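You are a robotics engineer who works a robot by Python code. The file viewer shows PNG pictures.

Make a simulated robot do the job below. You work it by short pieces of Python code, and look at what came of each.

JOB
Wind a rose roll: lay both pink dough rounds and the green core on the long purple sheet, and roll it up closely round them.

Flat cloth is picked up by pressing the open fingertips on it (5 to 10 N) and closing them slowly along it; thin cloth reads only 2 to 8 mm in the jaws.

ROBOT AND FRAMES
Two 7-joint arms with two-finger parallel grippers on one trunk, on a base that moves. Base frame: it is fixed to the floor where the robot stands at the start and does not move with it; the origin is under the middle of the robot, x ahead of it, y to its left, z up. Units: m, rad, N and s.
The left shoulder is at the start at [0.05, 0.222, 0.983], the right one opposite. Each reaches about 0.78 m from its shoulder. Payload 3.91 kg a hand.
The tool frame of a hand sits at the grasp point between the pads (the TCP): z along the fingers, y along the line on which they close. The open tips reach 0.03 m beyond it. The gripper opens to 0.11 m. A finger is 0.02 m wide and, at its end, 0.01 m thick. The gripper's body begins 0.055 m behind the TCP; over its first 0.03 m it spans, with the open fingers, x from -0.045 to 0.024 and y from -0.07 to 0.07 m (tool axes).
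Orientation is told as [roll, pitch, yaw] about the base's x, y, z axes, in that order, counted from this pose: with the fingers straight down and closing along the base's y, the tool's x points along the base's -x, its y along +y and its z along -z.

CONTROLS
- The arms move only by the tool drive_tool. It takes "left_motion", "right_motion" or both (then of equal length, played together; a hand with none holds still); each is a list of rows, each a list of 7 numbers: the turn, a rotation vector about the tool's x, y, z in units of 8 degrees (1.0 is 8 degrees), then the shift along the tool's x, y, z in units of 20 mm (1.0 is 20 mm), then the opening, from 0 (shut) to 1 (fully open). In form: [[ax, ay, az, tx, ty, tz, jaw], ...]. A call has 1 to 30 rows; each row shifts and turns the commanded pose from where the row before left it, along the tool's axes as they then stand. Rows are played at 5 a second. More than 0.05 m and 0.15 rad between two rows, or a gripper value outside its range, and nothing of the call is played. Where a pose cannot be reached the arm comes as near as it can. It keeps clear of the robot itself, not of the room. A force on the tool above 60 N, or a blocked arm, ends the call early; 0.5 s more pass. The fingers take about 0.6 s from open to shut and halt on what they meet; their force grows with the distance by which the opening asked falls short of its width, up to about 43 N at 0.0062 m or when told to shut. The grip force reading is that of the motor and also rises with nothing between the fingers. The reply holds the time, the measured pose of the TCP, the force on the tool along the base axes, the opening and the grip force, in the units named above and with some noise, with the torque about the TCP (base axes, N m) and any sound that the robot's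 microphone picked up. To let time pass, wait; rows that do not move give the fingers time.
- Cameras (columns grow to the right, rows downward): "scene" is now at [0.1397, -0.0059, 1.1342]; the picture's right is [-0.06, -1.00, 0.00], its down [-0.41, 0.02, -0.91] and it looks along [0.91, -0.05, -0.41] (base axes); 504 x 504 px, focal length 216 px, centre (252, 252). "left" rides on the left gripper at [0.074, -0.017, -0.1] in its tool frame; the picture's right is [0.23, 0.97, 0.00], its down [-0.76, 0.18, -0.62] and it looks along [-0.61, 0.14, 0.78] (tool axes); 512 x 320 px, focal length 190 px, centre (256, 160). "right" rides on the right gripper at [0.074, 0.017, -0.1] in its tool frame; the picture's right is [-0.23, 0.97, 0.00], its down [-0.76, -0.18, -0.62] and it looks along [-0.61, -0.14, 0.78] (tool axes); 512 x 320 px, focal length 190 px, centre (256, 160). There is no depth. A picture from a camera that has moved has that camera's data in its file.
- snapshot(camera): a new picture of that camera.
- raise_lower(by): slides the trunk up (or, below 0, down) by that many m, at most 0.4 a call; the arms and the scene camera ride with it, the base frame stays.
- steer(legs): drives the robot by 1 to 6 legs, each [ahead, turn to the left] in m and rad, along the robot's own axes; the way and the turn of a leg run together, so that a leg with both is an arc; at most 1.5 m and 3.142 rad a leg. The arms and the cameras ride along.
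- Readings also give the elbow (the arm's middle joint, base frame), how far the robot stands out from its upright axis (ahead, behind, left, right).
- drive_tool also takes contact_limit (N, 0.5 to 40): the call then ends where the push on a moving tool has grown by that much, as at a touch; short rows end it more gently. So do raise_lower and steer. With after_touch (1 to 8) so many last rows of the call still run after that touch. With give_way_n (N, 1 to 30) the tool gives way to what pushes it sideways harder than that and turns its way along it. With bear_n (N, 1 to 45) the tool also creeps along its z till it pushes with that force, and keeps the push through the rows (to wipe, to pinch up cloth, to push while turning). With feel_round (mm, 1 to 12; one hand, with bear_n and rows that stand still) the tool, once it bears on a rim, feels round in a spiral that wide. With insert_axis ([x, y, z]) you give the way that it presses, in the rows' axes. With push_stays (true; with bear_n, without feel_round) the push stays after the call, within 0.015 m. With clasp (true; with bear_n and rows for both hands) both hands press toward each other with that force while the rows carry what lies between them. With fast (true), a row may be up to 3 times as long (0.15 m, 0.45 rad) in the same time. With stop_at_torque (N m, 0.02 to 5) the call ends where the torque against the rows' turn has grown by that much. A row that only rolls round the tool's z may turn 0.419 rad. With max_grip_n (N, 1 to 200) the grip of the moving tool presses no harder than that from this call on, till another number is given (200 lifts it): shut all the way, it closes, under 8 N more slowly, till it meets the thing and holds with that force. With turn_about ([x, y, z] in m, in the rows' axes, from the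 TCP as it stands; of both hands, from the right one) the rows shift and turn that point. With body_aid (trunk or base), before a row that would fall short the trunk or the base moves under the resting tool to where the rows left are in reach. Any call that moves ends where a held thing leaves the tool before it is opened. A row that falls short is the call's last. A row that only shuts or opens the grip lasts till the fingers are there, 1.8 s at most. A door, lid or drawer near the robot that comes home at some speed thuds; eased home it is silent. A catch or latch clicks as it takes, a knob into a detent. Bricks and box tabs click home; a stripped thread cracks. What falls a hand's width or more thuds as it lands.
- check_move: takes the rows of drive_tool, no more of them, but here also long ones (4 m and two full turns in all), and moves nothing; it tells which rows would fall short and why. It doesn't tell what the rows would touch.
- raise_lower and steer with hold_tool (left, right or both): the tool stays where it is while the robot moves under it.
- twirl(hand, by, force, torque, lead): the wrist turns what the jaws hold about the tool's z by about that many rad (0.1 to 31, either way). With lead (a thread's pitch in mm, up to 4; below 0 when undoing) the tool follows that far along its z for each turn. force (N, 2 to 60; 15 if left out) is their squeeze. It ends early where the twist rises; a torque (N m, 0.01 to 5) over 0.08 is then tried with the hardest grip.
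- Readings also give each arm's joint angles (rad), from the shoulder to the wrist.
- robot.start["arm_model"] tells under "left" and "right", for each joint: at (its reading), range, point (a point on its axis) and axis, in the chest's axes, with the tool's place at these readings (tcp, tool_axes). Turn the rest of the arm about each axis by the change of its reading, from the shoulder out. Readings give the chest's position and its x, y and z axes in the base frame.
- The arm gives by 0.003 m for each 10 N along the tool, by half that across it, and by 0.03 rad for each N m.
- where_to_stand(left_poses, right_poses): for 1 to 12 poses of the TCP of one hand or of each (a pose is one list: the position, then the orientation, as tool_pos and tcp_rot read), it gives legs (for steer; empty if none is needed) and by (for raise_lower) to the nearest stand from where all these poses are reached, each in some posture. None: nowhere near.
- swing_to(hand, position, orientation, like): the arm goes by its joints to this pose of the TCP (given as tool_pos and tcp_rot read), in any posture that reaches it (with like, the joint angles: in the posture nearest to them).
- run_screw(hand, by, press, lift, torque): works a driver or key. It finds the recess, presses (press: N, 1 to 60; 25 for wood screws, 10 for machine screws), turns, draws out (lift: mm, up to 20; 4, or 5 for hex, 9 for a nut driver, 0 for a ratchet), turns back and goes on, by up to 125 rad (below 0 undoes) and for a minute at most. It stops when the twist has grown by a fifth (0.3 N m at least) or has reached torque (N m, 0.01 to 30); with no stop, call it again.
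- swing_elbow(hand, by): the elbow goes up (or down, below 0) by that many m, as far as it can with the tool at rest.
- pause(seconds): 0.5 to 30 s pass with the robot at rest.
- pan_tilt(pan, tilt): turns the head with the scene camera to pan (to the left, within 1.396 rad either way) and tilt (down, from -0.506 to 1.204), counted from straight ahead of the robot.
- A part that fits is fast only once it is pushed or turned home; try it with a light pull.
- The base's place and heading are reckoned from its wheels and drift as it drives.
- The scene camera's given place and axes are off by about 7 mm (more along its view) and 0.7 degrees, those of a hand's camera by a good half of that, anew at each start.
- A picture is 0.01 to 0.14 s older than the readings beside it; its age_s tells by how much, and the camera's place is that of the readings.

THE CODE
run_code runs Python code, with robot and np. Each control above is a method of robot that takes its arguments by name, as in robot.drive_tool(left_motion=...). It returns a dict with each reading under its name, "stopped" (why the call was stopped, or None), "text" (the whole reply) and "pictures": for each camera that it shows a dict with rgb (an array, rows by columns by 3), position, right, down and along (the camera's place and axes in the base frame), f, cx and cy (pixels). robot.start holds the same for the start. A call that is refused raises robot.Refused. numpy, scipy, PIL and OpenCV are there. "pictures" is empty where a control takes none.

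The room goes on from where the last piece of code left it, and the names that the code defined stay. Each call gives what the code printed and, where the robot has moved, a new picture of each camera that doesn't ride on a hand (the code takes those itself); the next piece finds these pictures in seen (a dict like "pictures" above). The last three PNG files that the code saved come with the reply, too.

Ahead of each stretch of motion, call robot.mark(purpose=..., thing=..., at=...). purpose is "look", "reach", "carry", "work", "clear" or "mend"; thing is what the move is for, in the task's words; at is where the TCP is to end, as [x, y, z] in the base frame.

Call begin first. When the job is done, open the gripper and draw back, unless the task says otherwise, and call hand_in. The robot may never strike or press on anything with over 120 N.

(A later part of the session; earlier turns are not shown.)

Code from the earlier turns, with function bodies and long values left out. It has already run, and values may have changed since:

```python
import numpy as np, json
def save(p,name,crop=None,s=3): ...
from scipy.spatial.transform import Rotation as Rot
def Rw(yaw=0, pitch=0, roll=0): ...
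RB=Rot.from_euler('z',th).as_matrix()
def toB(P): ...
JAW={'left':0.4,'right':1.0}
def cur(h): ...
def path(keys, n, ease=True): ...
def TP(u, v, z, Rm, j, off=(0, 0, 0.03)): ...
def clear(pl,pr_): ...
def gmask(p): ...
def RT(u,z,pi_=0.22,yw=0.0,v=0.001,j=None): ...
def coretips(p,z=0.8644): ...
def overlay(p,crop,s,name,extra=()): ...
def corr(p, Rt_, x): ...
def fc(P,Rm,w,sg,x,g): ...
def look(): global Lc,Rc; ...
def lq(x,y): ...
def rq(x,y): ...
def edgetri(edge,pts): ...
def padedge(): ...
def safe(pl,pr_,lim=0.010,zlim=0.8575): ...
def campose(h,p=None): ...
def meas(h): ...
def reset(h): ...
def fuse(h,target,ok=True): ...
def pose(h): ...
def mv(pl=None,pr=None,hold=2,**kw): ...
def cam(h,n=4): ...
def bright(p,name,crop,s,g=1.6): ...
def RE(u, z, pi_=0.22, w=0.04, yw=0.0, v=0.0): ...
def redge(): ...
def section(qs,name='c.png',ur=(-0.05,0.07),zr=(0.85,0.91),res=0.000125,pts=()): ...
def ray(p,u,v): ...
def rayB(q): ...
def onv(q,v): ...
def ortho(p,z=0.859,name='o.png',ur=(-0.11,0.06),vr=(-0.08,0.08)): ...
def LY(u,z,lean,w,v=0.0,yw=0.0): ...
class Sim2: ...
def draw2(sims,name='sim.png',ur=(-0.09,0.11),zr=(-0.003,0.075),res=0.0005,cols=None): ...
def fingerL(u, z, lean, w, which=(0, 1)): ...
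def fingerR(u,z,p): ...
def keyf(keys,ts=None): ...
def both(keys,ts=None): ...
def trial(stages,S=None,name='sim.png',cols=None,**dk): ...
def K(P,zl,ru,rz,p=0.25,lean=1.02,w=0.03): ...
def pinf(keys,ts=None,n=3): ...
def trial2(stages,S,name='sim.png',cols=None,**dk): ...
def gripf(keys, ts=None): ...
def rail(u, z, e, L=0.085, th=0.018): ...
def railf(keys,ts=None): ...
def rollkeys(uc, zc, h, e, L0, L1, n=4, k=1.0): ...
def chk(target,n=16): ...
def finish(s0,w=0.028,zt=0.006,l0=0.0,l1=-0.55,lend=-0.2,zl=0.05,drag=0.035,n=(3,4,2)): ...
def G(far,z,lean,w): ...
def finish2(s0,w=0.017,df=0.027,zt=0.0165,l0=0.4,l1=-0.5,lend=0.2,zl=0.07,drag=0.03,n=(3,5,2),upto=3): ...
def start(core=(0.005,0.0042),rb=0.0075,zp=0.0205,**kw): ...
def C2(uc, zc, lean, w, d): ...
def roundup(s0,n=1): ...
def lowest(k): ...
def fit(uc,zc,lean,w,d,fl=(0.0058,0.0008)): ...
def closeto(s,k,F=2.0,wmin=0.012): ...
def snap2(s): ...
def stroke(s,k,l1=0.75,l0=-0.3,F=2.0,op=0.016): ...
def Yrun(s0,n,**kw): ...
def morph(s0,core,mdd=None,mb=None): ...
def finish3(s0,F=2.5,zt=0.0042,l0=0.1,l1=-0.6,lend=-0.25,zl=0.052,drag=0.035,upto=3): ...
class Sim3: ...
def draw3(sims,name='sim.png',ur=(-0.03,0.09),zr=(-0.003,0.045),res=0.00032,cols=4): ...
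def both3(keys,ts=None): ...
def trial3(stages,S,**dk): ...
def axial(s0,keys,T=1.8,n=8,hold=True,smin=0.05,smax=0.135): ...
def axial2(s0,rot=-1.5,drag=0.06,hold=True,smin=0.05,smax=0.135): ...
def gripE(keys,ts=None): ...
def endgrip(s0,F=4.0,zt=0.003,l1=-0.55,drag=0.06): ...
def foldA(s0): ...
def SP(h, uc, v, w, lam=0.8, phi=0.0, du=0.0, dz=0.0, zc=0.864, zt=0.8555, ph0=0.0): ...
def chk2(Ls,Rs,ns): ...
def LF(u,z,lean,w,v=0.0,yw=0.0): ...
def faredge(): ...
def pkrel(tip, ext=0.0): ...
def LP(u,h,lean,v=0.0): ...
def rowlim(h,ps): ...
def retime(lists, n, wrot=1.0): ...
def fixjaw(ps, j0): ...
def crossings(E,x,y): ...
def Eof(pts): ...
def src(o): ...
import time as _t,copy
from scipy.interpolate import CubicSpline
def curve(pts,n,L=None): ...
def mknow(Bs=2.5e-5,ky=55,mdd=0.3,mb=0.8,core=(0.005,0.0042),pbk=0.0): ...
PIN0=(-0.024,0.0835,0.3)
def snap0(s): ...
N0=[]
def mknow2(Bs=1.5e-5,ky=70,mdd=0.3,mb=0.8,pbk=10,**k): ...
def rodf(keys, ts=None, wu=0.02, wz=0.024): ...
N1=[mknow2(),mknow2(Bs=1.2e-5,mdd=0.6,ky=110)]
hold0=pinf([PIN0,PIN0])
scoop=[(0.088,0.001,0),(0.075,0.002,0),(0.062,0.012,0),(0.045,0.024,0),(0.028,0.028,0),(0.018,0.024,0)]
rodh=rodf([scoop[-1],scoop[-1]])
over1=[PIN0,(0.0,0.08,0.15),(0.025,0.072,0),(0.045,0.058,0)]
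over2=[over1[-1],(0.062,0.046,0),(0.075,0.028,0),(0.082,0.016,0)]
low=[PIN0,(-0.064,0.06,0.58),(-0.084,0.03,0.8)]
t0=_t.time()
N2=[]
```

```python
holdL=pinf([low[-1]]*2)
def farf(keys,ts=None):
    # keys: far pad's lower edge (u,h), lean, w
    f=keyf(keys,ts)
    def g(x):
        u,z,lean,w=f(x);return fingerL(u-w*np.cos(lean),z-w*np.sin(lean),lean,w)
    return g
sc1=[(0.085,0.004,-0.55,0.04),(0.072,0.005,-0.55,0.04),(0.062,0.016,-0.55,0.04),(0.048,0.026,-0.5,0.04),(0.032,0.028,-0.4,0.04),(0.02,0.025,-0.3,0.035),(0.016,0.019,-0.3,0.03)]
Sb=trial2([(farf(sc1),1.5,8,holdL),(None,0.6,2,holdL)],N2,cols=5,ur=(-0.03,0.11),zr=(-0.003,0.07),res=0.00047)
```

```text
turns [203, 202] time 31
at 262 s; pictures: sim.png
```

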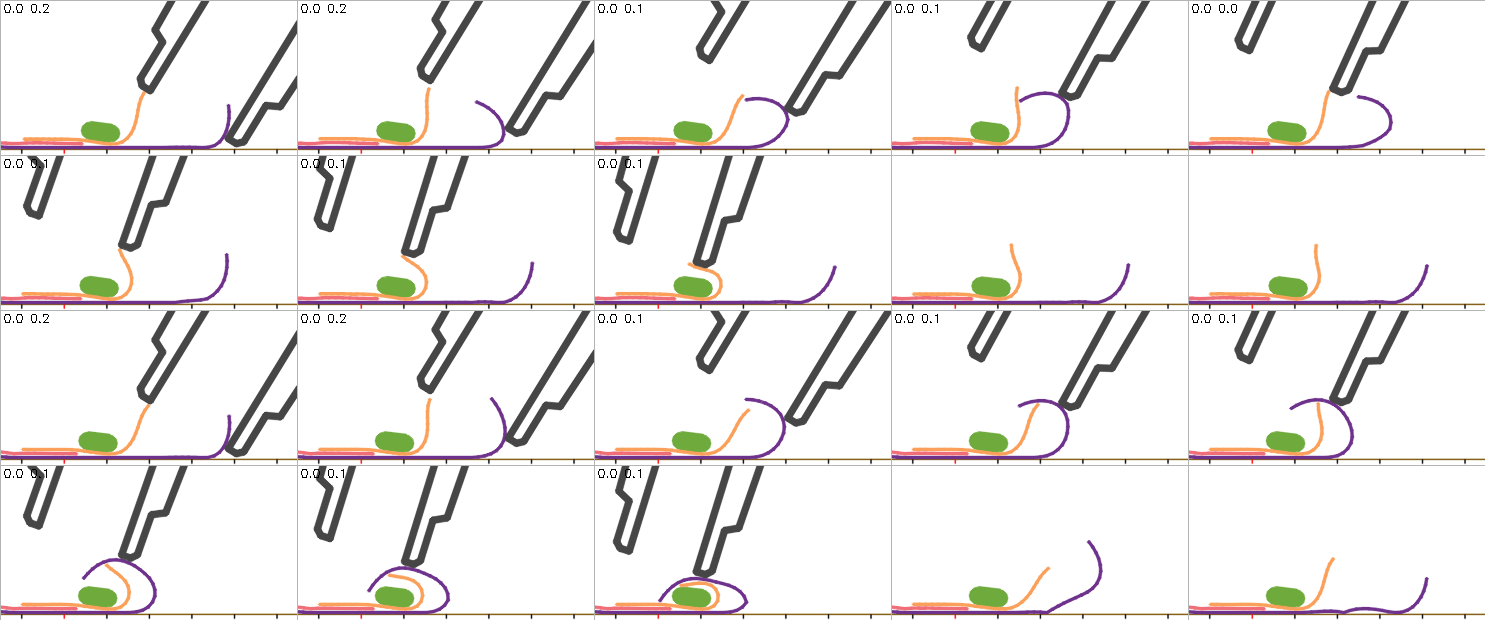

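```python
W=0.0012
pk=[(0.084,0.007,-0.2,0.025),(0.080,0.008,-0.2,0.012),(0.0785,0.009,-0.2,W)]
ca=[pk[-1],(0.070,0.027,0.0,W),(0.052,0.040,0.25,W),(0.030,0.042,0.5,W),(0.014,0.034,0.7,W)]
op=[ca[-1],(0.013,0.028,0.4,0.012),(0.012,0.022,0.0,0.022),(0.012,0.018,-0.35,0.026)]
cl=[op[-1],(0.012,0.018,-0.35,0.002)]
Sp=trial2([(farf(pk),0.4,1,holdL),(farf(ca),0.9,3,holdL),(farf(op),0.8,4,holdL),(farf(cl),0.3,1,holdL),(None,0.4,1,holdL)],N2,cols=5,ur=(-0.03,0.11),zr=(-0.003,0.07),res=0.00047)
```

```text
turns [195, 198] time 28
at 262 s; pictures: sim.png
```

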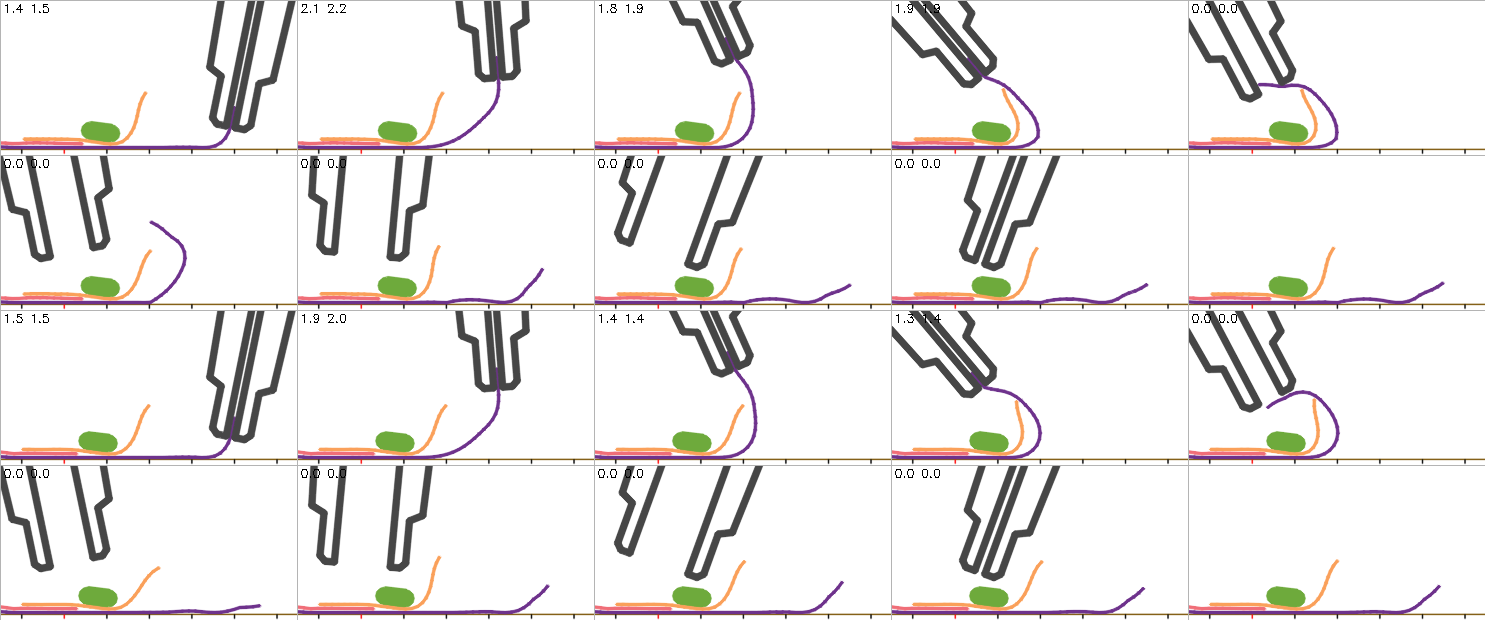

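```python
sc2=[(0.085,0.004,-0.3,0.032),(0.074,0.006,-0.3,0.032),(0.062,0.016,-0.12,0.032),(0.048,0.022,-0.03,0.032),(0.035,0.023,-0.15,0.032),(0.024,0.0215,-0.4,0.032),(0.016,0.018,-0.5,0.032)]
Sb=trial2([(farf(sc2),1.5,9,holdL),(None,0.4,1,holdL)],N2,cols=5,ur=(-0.03,0.11),zr=(-0.003,0.06),res=0.00047)
```

```text
turns [201, 200] time 33
at 262 s; pictures: sim.png
```

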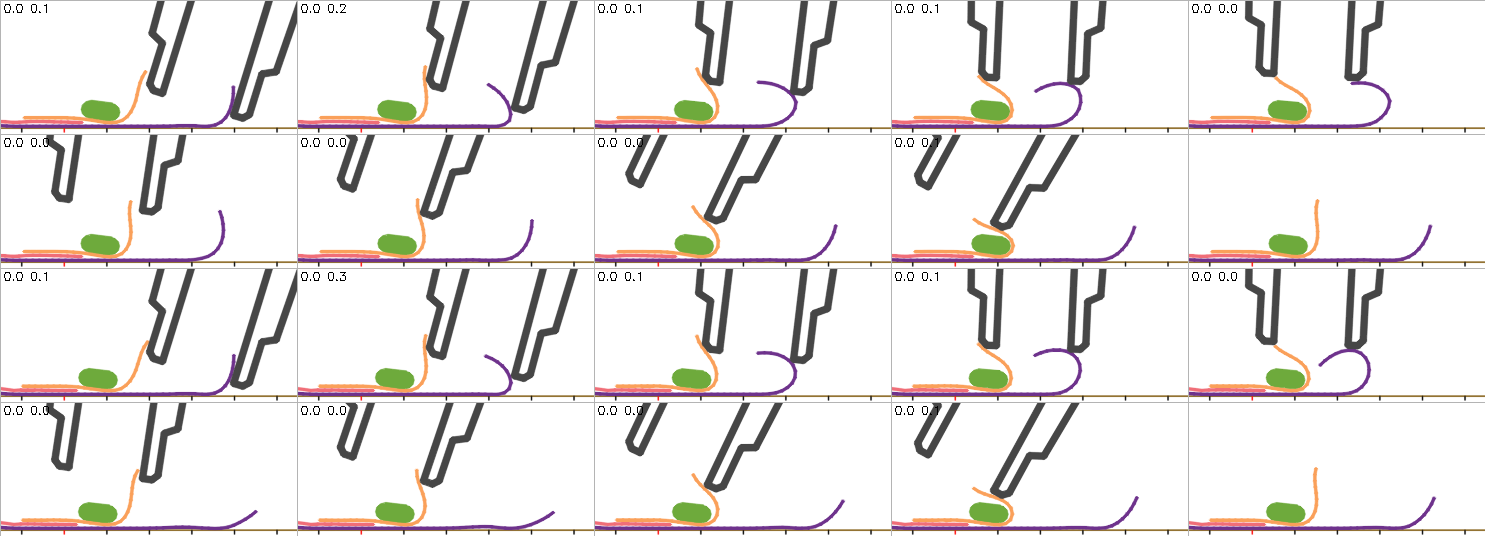

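```python
N1.append(mknow2(Bs=1.8e-5,mdd=0.9,ky=90))
r6a=[PIN0,(0.005,0.09,0.2),(0.04,0.092,0.1),(0.08,0.085,0.1),(0.115,0.065,0.2),(0.138,0.04,0.4),(0.142,0.022,0.5)]
Sc_=trial2([(None,2.0,9,pinf(r6a)),(None,0.4,1,None)],N1,cols=5,ur=(-0.02,0.15),zr=(-0.003,0.075),res=0.00057)
```

```text
turns [358, 361, 354] time 49
at 262 s; pictures: sim.png
```

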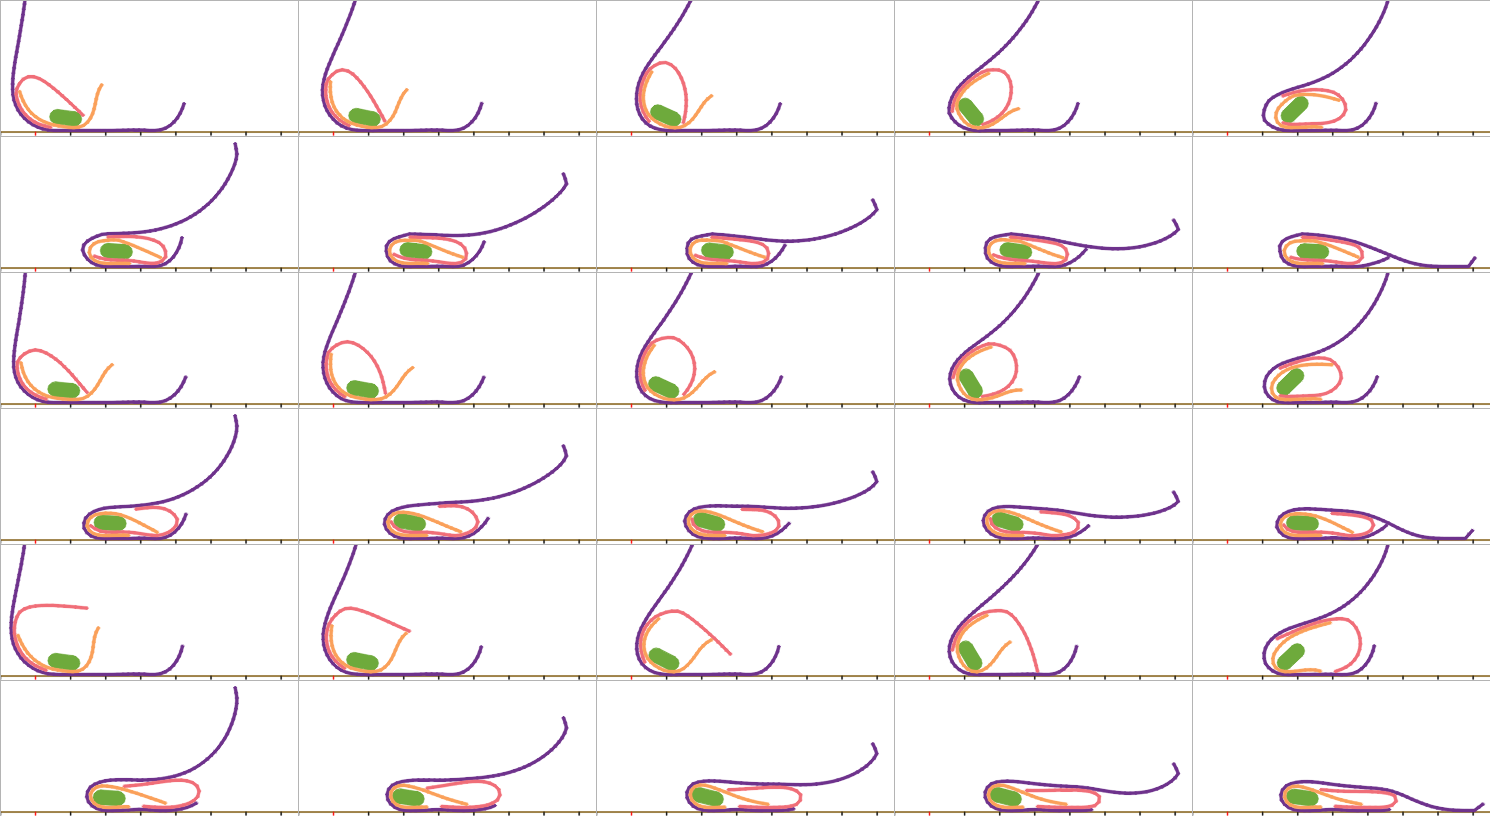

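```python
s=copy.deepcopy(N1[2]);s.snaps=[];s.run(lambda x:[],1.0,0,pin=pinf(low));s.run(lambda x:[],0.5,0,pin=holdL);N2.append(s)
pk=[(0.084,0.004,-0.1,0.026),(0.077,0.004,-0.1,0.013),(0.071,0.004,-0.1,W)]
ca=[pk[-1],(0.063,0.022,0.0,W),(0.048,0.034,0.15,W),(0.030,0.033,0.25,W),(0.021,0.023,0.2,W),(0.020,0.0175,0.05,W)]
op=[ca[-1],(0.020,0.0165,-0.15,0.012),(0.020,0.0165,-0.35,0.028)]
cl=[op[-1],(0.020,0.0165,-0.4,0.002)]
Sp=trial2([(farf(pk),0.4,2,holdL),(farf(ca),1.0,4,holdL),(farf(op),0.5,2,holdL),(farf(cl),0.4,2,holdL)],N2,cols=5,ur=(-0.03,0.11),zr=(-0.003,0.06),res=0.00047)
```

```text
turns [273, 352, 345] time 45
at 262 s; pictures: sim.png
```

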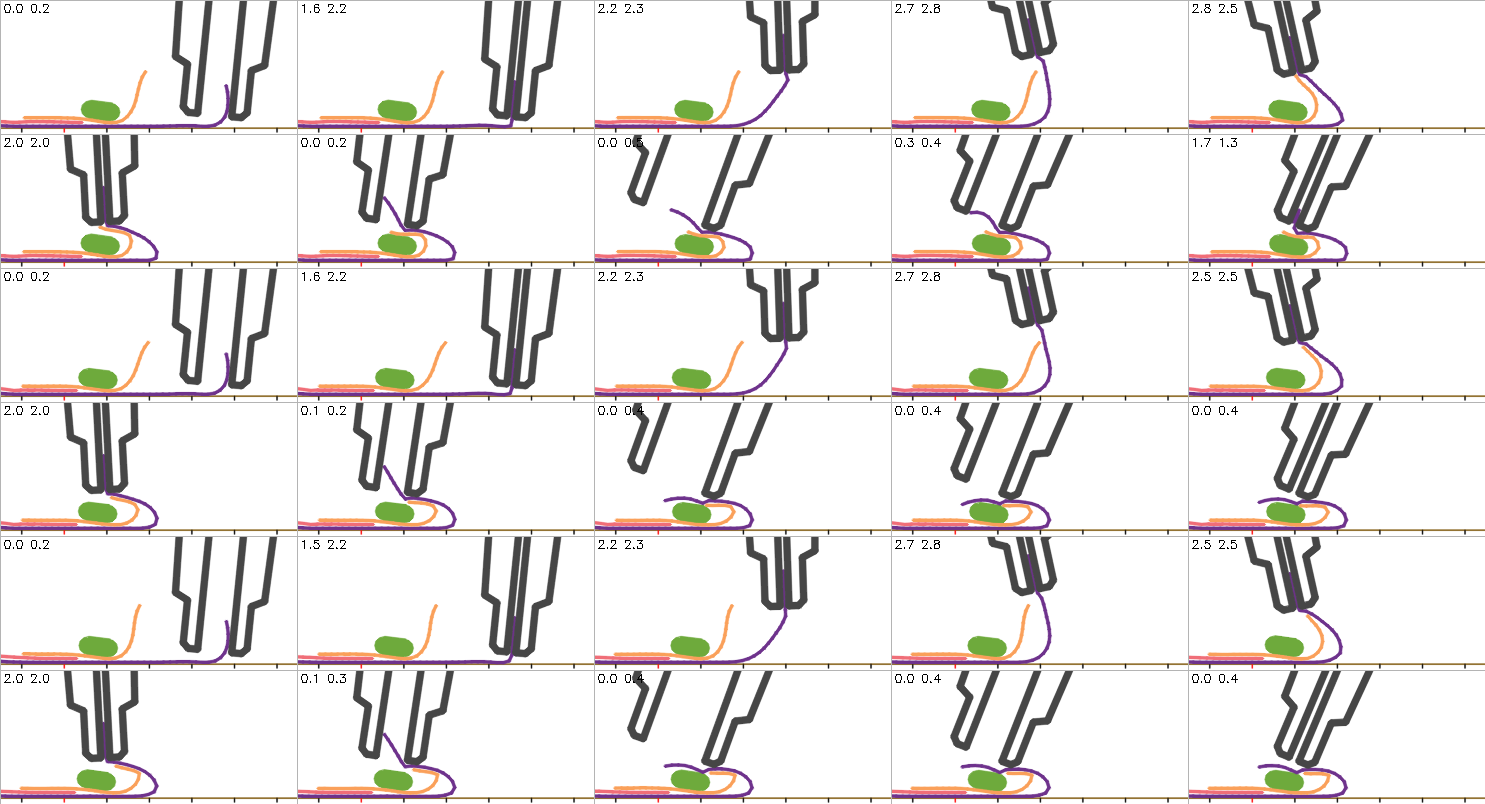

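```python
def invol(th,uc=0.009,r=0.0095,L0=0.100,lean=0.0):
    th=np.radians(th);ln=L0-r*th
    return (uc-r*np.sin(th)-ln*np.cos(th),r+0.001-r*np.cos(th)+ln*np.sin(th),lean)
holdR=farf([cl[-1]]*2)
up=[low[-1],invol(40,lean=0.8),invol(65,lean=0.6),invol(90,lean=0.4),invol(118,lean=0.2)]
dn=[up[-1],invol(140,lean=0.1),invol(160),invol(182)]
Sq=trial2([(holdR,1.1,4,pinf(up)),(None,0.9,5,pinf(dn)),(None,0.4,1,None)],Sp,cols=5,ur=(-0.04,0.10),zr=(-0.003,0.06),res=0.00047)
```

```text
turns [496, 524, 457] time 32
at 262 s; pictures: sim.png
```

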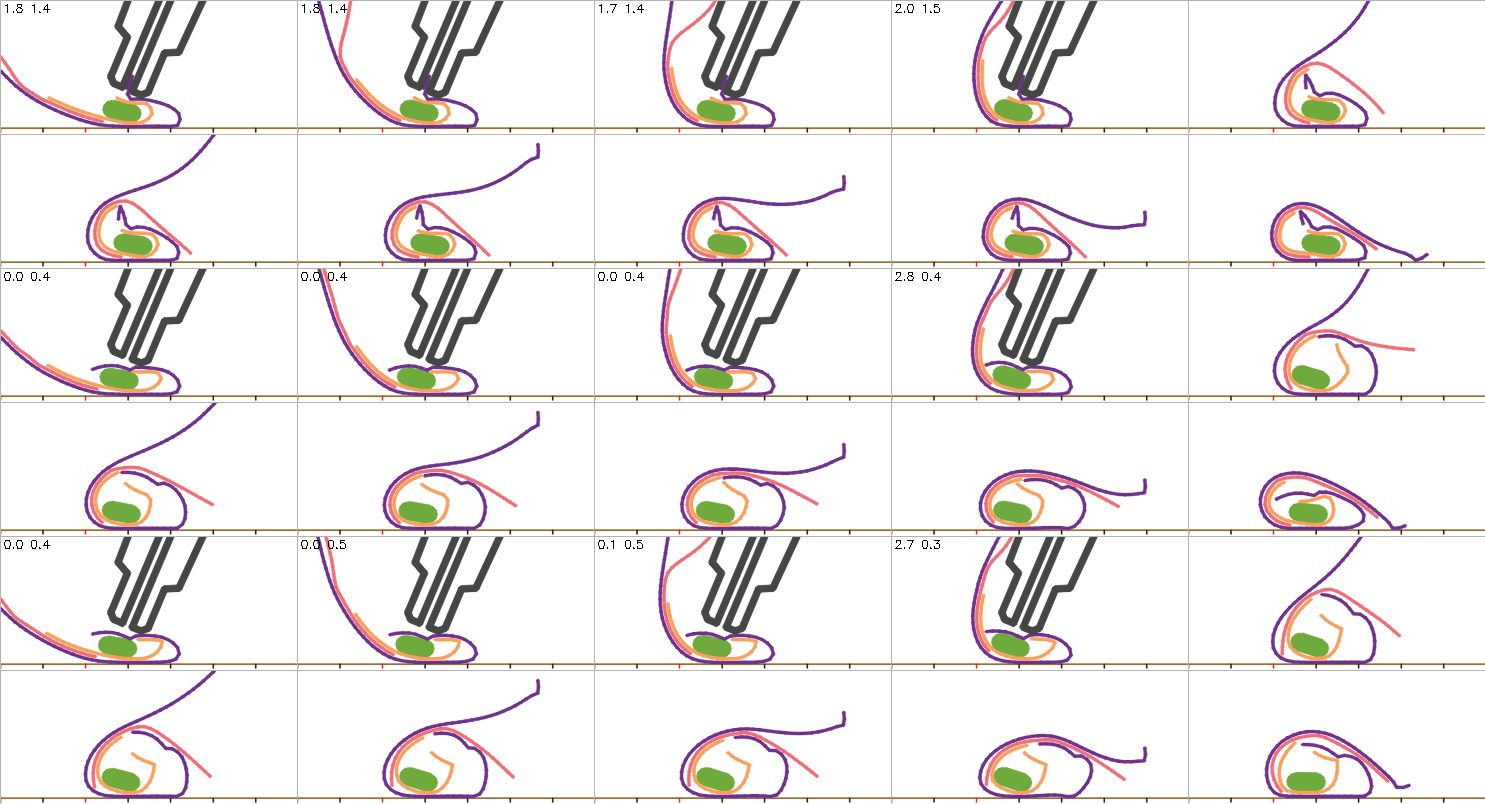

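```python
pk=[(0.084,0.0052,-0.5,0.028),(0.078,0.0052,-0.5,0.016),(0.068,0.0052,-0.5,0.010),(0.056,0.0052,-0.5,0.009)]
cp=[pk[-1],(0.054,0.006,-0.45,W)]
ca=[cp[-1],(0.047,0.018,-0.1,W),(0.035,0.024,0.2,W),(0.025,0.021,0.25,W),(0.023,0.0175,0.1,W)]
op=[ca[-1],(0.023,0.0165,-0.15,0.016),(0.023,0.0165,-0.4,0.042)]
Sp=trial2([(farf(pk),0.8,4,holdL),(farf(cp),0.2,1,holdL),(farf(ca),0.8,3,holdL),(farf(op),0.5,1,holdL),(farf([op[-1]]*2),0.2,1,holdL)],N2,cols=5,ur=(-0.03,0.11),zr=(-0.003,0.06),res=0.00047)
```

```text
turns [293, 325, 292] time 44
at 262 s; pictures: sim.png
```

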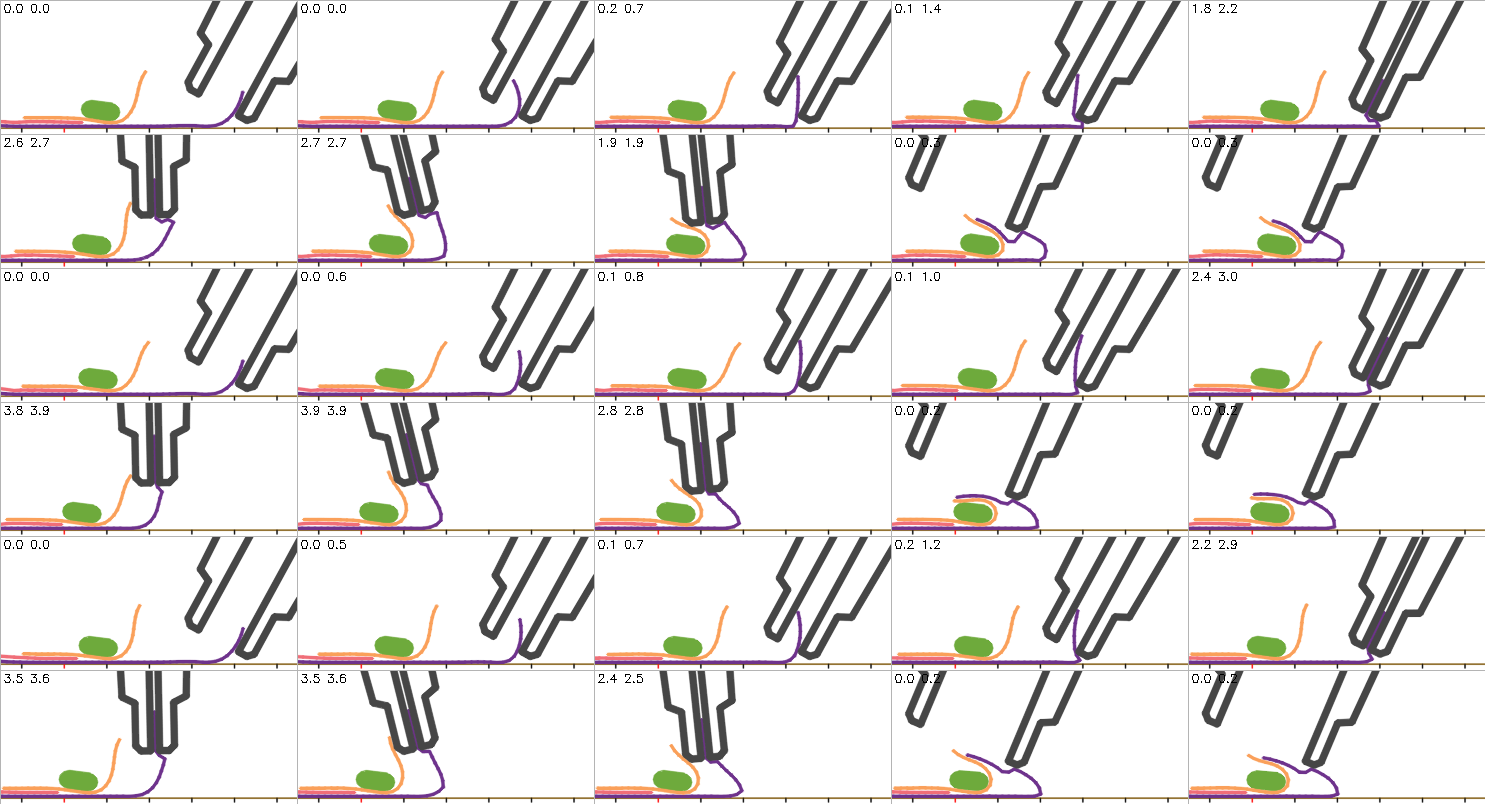

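```python
ZR=0.8545
def RF(u,h,lean,w,v=-0.006,lam=0.7):
    # right hand, closing along u, leaning outward by lam; lower corner of the far pad at (u,v,h above board)
    Rm=RB@Rot.from_rotvec([0,-lean,0]).as_matrix()@Rot.from_rotvec([lam,0,0]).as_matrix()@Rw(-np.pi/2,0,0)
    return TP(u,v,ZR+h,Rm,w/0.11,off=(-0.009,w/2,0.03))
print((RB.T@RF(0,0,0,0.02)[1]).round(2))
LLOW=LP(-0.086,0.024,0.85,0.002)
def LI(th,lean,L0=0.100,v=0.0,**k):
    u,h,_=invol(th,L0=L0,**k);return LP(u,h,lean,v)
seq=[(LLOW,RF(0.09,0.035,-0.1,0.03)),(LLOW,RF(0.087,0.004,-0.1,0.026)),(LLOW,RF(0.073,0.004,-0.1,0.001)),(LLOW,RF(0.048,0.034,0.2,0.001)),(LLOW,RF(0.02,0.026,0.5,0.001)),(LLOW,RF(0.016,0.017,0.2,0.001)),
     (LLOW,RF(0.016,0.017,-0.5,0.03)),(LI(65,0.6),RF(0.016,0.017,-0.6,0.001)),(LI(90,0.45),RF(0.016,0.017,-0.6,0.001)),(LI(112,0.35),RF(0.016,0.017,-0.6,0.001)),(LI(112,0.35),RF(0.016,0.017,-0.6,0.001,lam=0.85))]
for a,b in seq: print(clear(a,b))
print(chk2([s_[0] for s_ in seq],[s_[1] for s_ in seq],[5,2,2,3,3,2,4,3,2,2,2]))
```

```text
[[-0.    1.    0.  ]
 [ 0.76  0.    0.64]
 [ 0.64  0.   -0.76]]
(0.1186, array([ 0.014, -0.036,  0.984]), 0.8718)
(0.1133, array([ 0.011, -0.056,  0.936]), 0.8569)
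(0.1115, array([ 0.01 , -0.056,  0.934]), 0.8569)
(0.0692, array([-0.042, -0.052,  0.978]), 0.8718)
(0.03, array([-0.083, -0.036,  0.922]), 0.8718)
(0.0467, array([-0.07 , -0.036,  0.942]), 0.8687)
(0.0599, array([-0.019, -0.007,  0.89 ]), 0.8661)
(0.0497, array([ 0.007, -0.036,  0.983]), 0.8653)
(0.0236, array([ 0.007, -0.036,  0.983]), 0.8653)
(0.0222, array([ 0.03 , -0.022,  0.925]), 0.8653)
(0.0274, array([ 0.026, -0.026,  0.92 ]), 0.8652)
every row is in reach
at 262 s; pictures: scene
```

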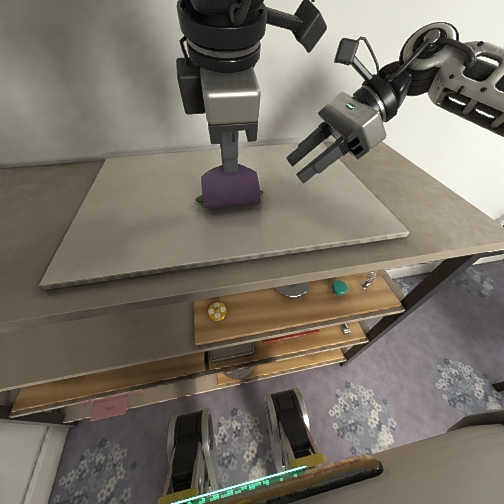

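```python
pl=path([cur('left'),LP(-0.060,0.061,0.58,0.001),LP(-0.078,0.039,0.76,0.002),LLOW],11)
pr=path([cur('right'),RF(0.082,0.037,-0.05,0.036,v=-0.075,lam=0.78),RF(0.090,0.030,-0.1,0.03,v=-0.012)],11)
pr=fixjaw(pr,JAW['right'])
print(rowlim('left',pl),rowlim('right',pr),[round(p[2]*0.11,4) for p in pr])
safe(pl,pr)
robot.mark(purpose='mend',thing='purple sheet: fold the far flap over again',at=[float(x) for x in pr[-1][0]])
res=mv(pl,pr,hold=2)
Lc=cam('left');Rc=cam('right')
save(Lc,'a.png',s=2.5);save(Rc,'b.png',s=2.5)
```

```text
(np.float64(0.066), np.float64(0.0119)) (np.float64(0.021), np.float64(0.0148)) [np.float64(0.05), 0.0457, 0.0457, 0.0398, 0.0398, 0.035, 0.035, 0.03, 0.03, 0.03, 0.03]
clearance 0.0632 lowest 0.8718 every row is in reach
t 264.7 stopped None
left residual [-0.0012  0.0013  0.0005]
left F [ 0.53  0.09 -0.15] w 0.002
right residual [-0.0004 -0.0015 -0.0008]
right F [0.15 0.19 0.09] w 0.0306
pad edge [-0.0871  0.0024  0.8789] tipL [-0.0864  0.0024  0.8796] tipR [ 0.0755 -0.0056  0.8915]
at 265 s; pictures: scene, a.png, b.png
```

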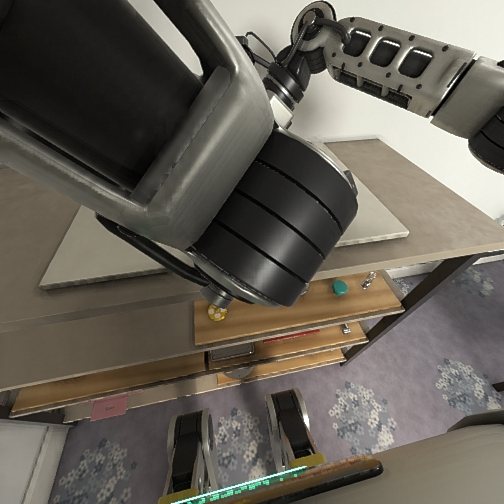

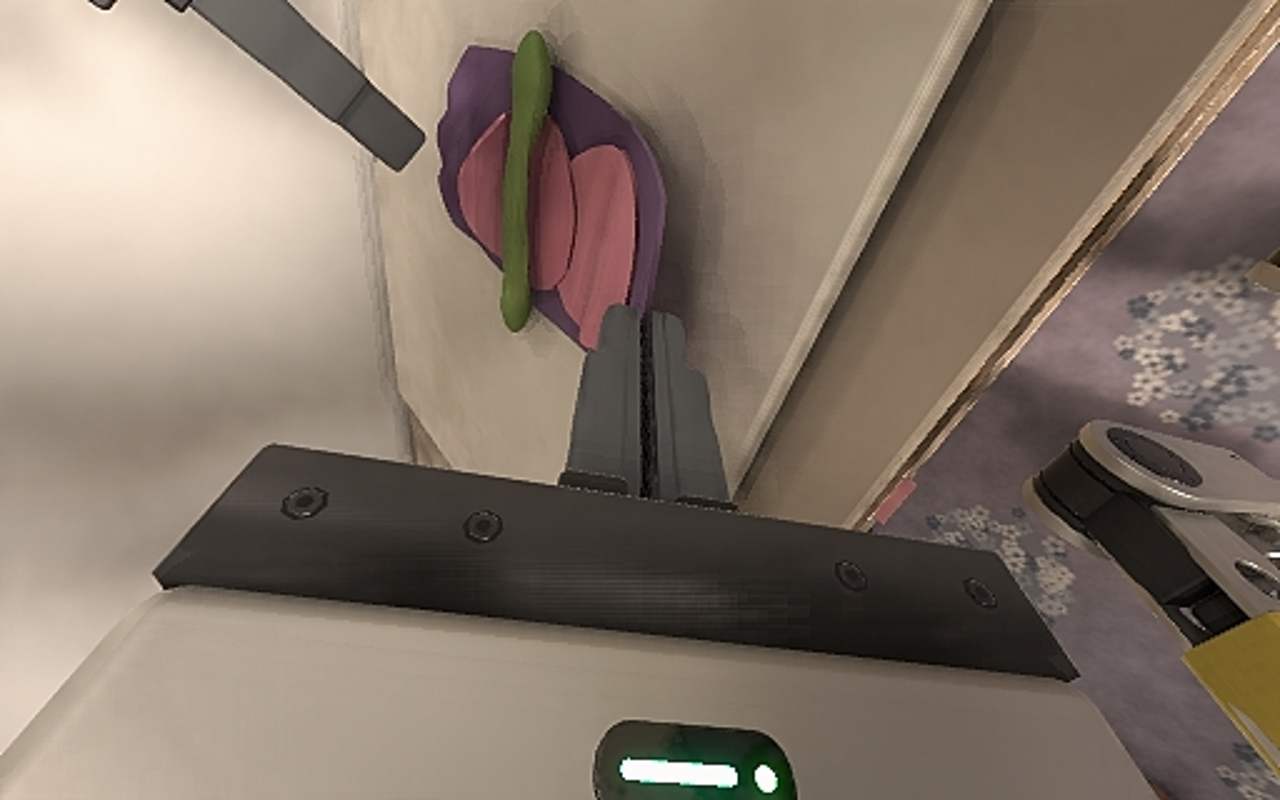

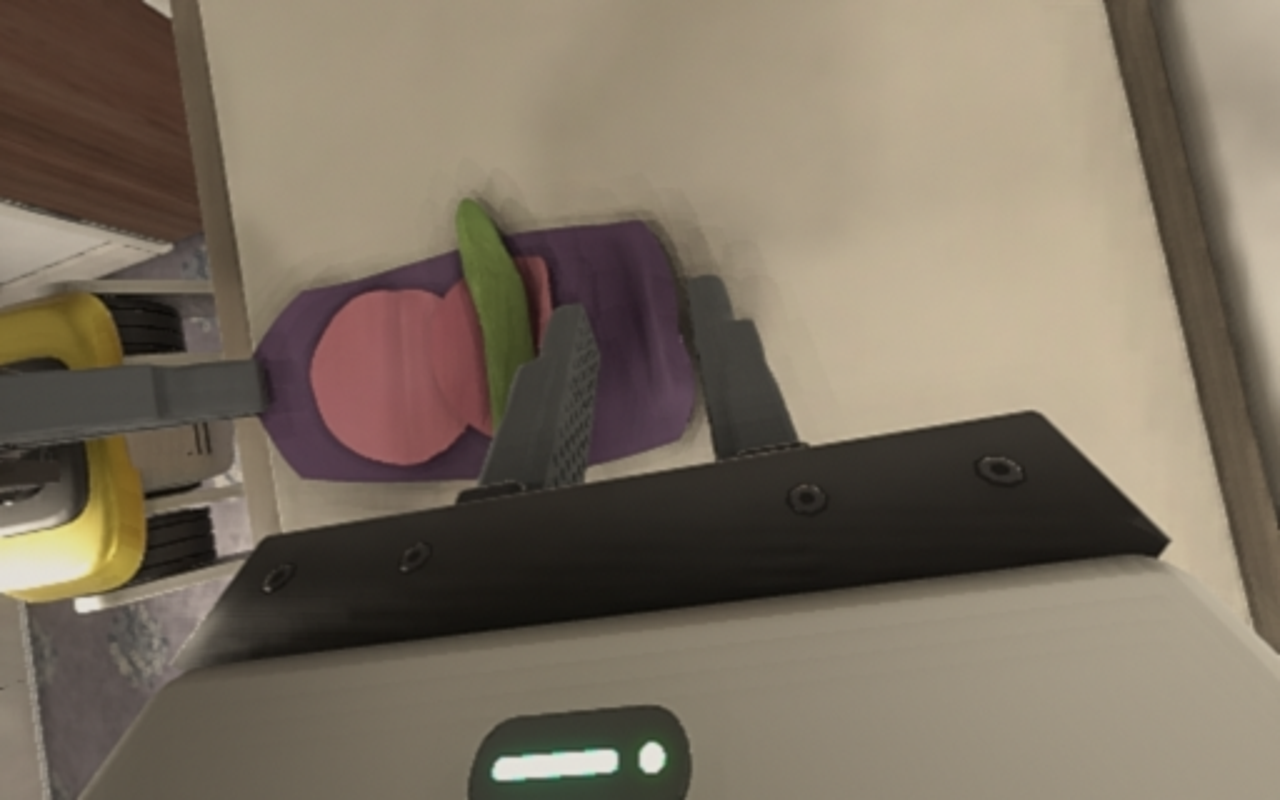

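```python
ortho(Rc,0.872,'a.png',ur=(-0.04,0.12),vr=(-0.08,0.08))
bright(Rc,'b.png',(170,70,310,200),7,1.7)
bright(Lc,'c.png',(150,5,270,145),7,1.4)
print(toB(Rc['position']),toB(Lc['position']))
```

```text
[ 0.1072 -0.035   1.0347] [-0.1754 -0.074   0.9814]
at 265 s; pictures: a.png, b.png, c.png
```

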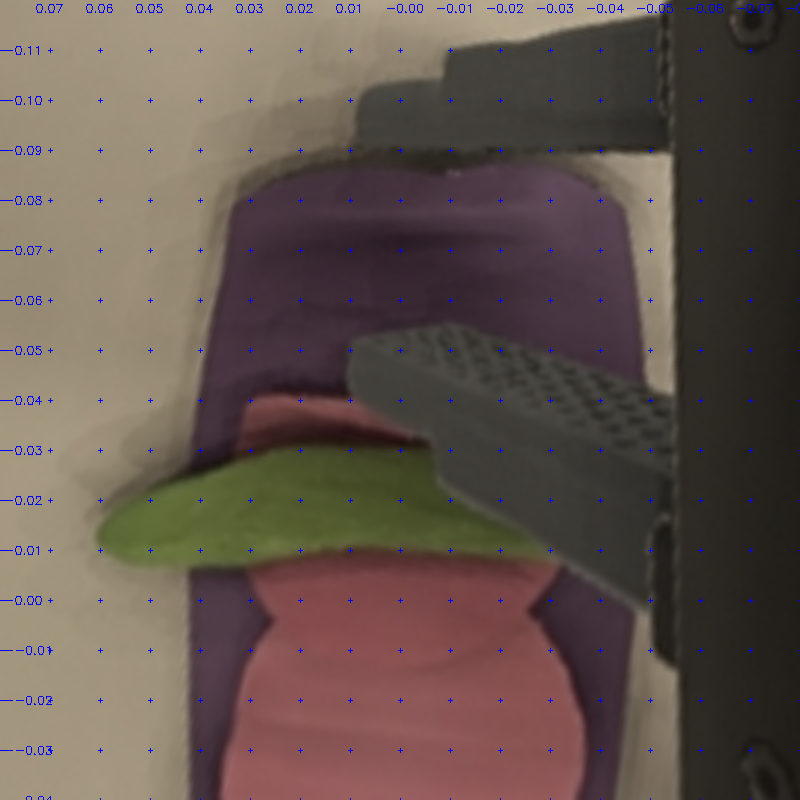

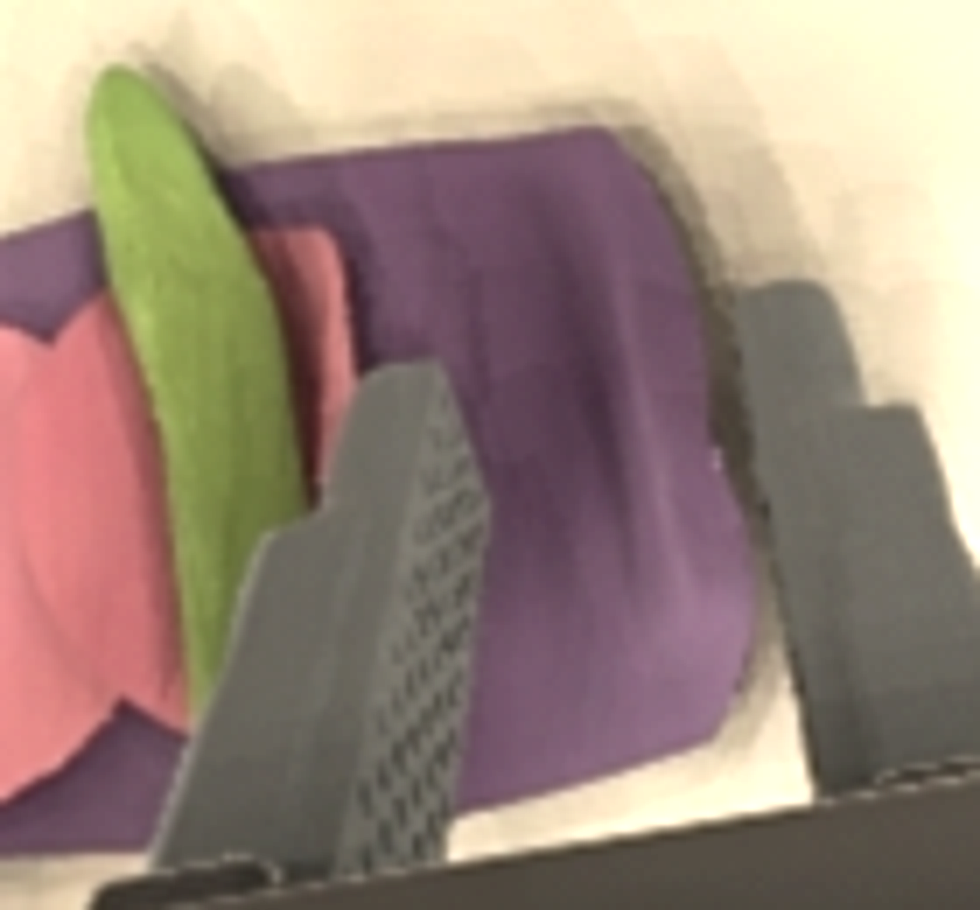

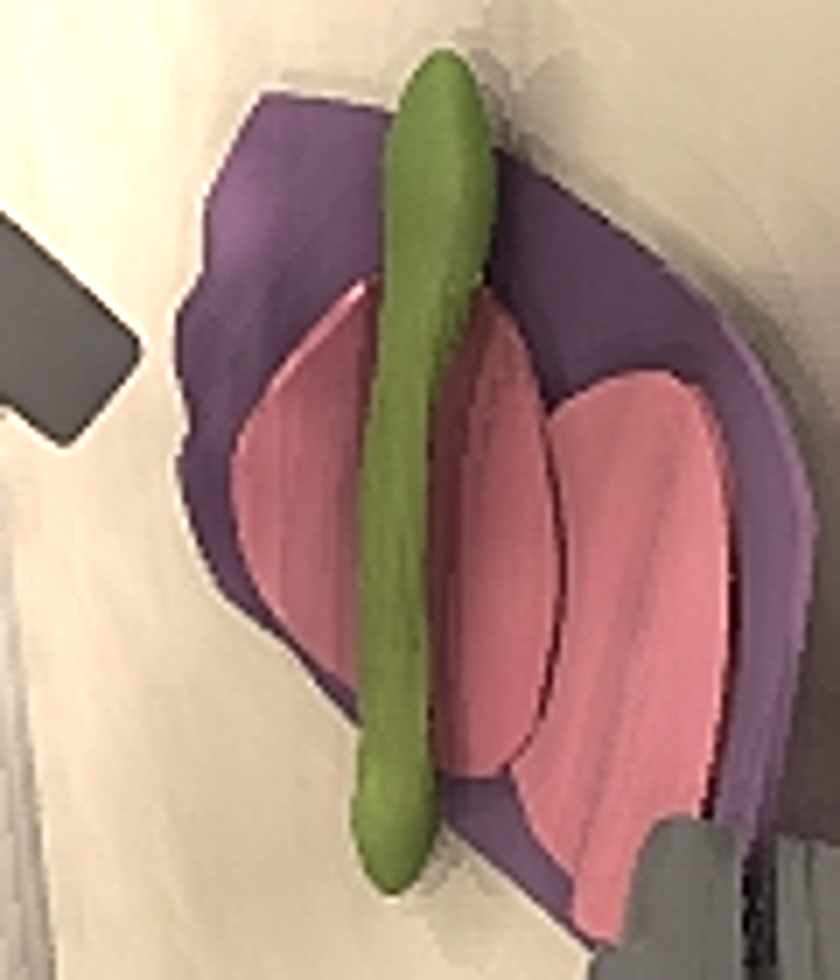

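```python
def rfar():
    p,Rm=pose('right');return (toB(p+Rm@np.array([-0.009,JAW['right']*0.11/2,0.03]))-[0,0,ZR]).round(4)
k=dict(v=-0.004)
pr=path([cur('right'),RF(0.092,0.018,-0.3,0.03,v=-0.008),RF(0.087,0.007,-0.45,0.03,**k)],5)
pr+=[RF(0.083,0.0062,-0.45,0.024,**k),RF(0.079,0.006,-0.45,0.018,**k),RF(0.076,0.006,-0.45,0.0125,**k),RF(0.0735,0.006,-0.45,0.007,**k),RF(0.0722,0.006,-0.45,0.0035,**k),RF(0.0715,0.006,-0.45,0.0004,**k)]
print(rowlim('right',pr))
safe([cur('left')]*len(pr),pr,zlim=0.8545)
robot.mark(purpose='mend',thing='purple sheet: pinch the far flap',at=[float(x) for x in pr[-1][0]])
res=mv(None,pr,hold=3,max_grip_n=10);print(rfar(),res['right_gripper_force'])
Lc=cam('left');Rc=cam('right')
bright(Rc,'b.png',(170,70,330,200),6,1.7)
bright(Lc,'c.png',(140,5,270,145),7,1.4)
```

```text
(np.float64(0.09), np.float64(0.0058))
clearance 0.1262 lowest 0.8556 every row is in reach
t 268.6 stopped None
left residual [-0.0008  0.0008  0.0005]
left F [ 0.02  0.15 -0.02] w 0.002
right residual [-0.0007 -0.0003 -0.0007]
right F [ 0.11 -0.35 -0.25] w 0.002
pad edge [-0.0873  0.0027  0.879 ] tipL [-0.0867  0.0027  0.8798] tipR [0.0736 0.0028 0.8656]
[ 0.0713 -0.0041  0.0058] 9.4
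at 269 s; pictures: scene, b.png, c.png
```

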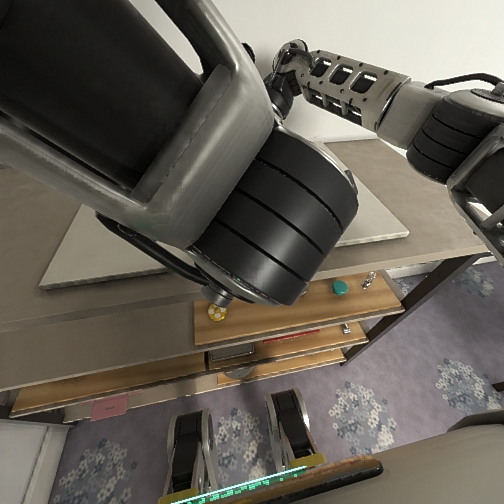

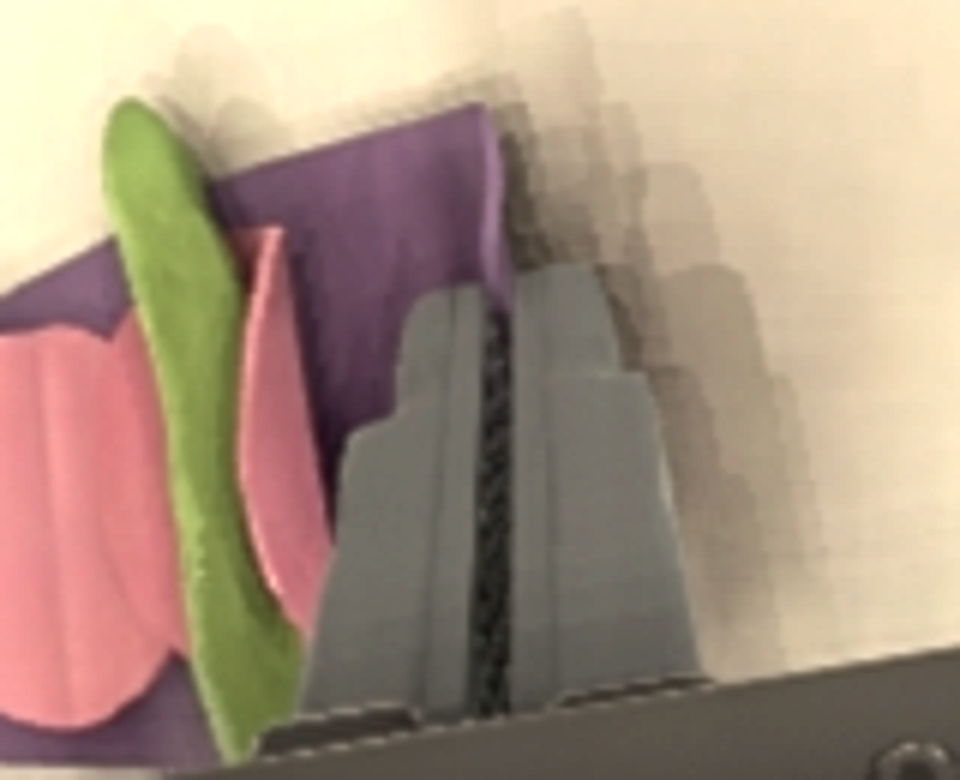

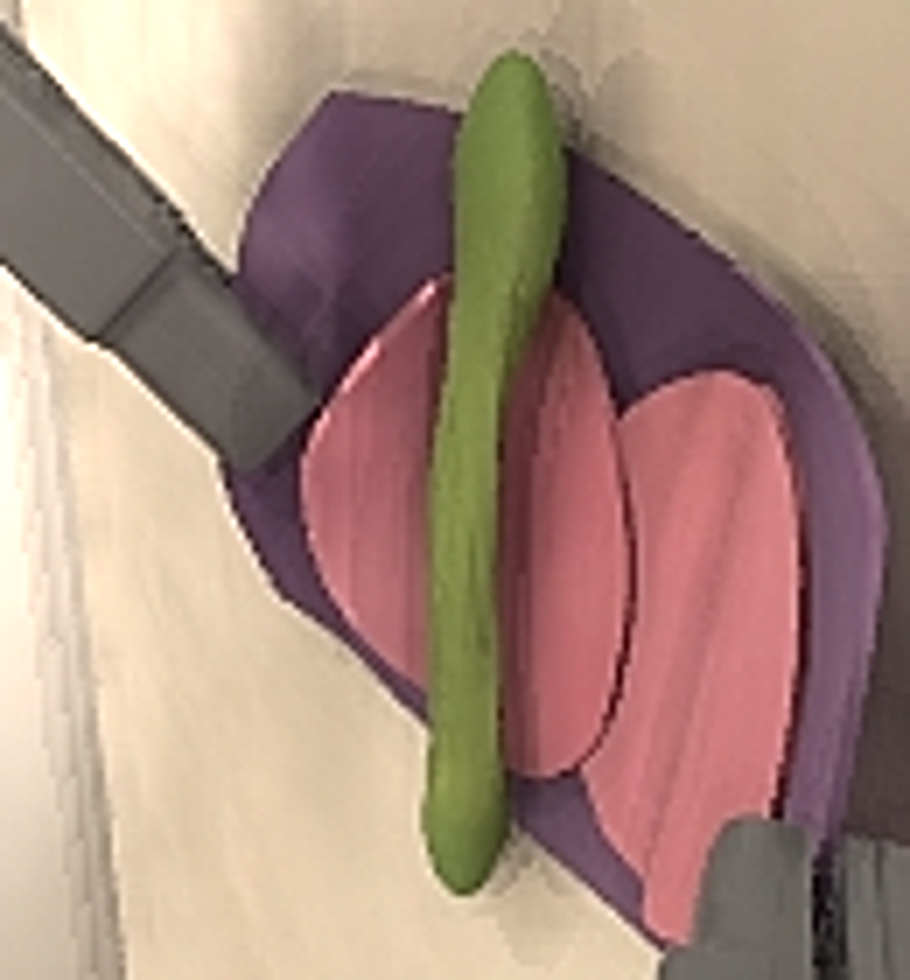

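```python
WR=0.0004
pr=path([cur('right'),RF(0.064,0.023,-0.18,WR,**k),RF(0.049,0.037,0.12,WR,**k),RF(0.030,0.039,0.38,WR,**k),RF(0.017,0.029,0.45,WR,**k)],13)
print(rowlim('right',pr))
safe([cur('left')]*len(pr),pr,zlim=0.8545)
robot.mark(purpose='mend',thing='purple sheet: fold the far flap over the core',at=[float(x) for x in RF(0.015,0.017,0.15,WR,**k)[0]])
res=mv(None,pr,hold=1);print(rfar(),res['right_gripper_force'])
Lc=cam('left');Rc=cam('right')
bright(Rc,'b.png',(170,60,350,200),5.5,1.7)
bright(Lc,'c.png',(140,5,270,145),7,1.4)
```

```text
(np.float64(0.097), np.float64(0.0094))
clearance 0.0326 lowest 0.8586 every row is in reach
t 271.7 stopped None
left residual [-0.0004  0.0006 -0.0003]
left F [0.74 0.2  0.2 ] w 0.002
right residual [0.0002 0.0007 0.0005]
right F [-0.3   0.04  0.2 ] w 0.002
pad edge [-0.0875  0.0029  0.8789] tipL [-0.0868  0.0029  0.8797] tipR [0.0143 0.0031 0.8887]
[ 0.017  -0.0038  0.0291] 9.3
at 272 s; pictures: scene, b.png, c.png
```

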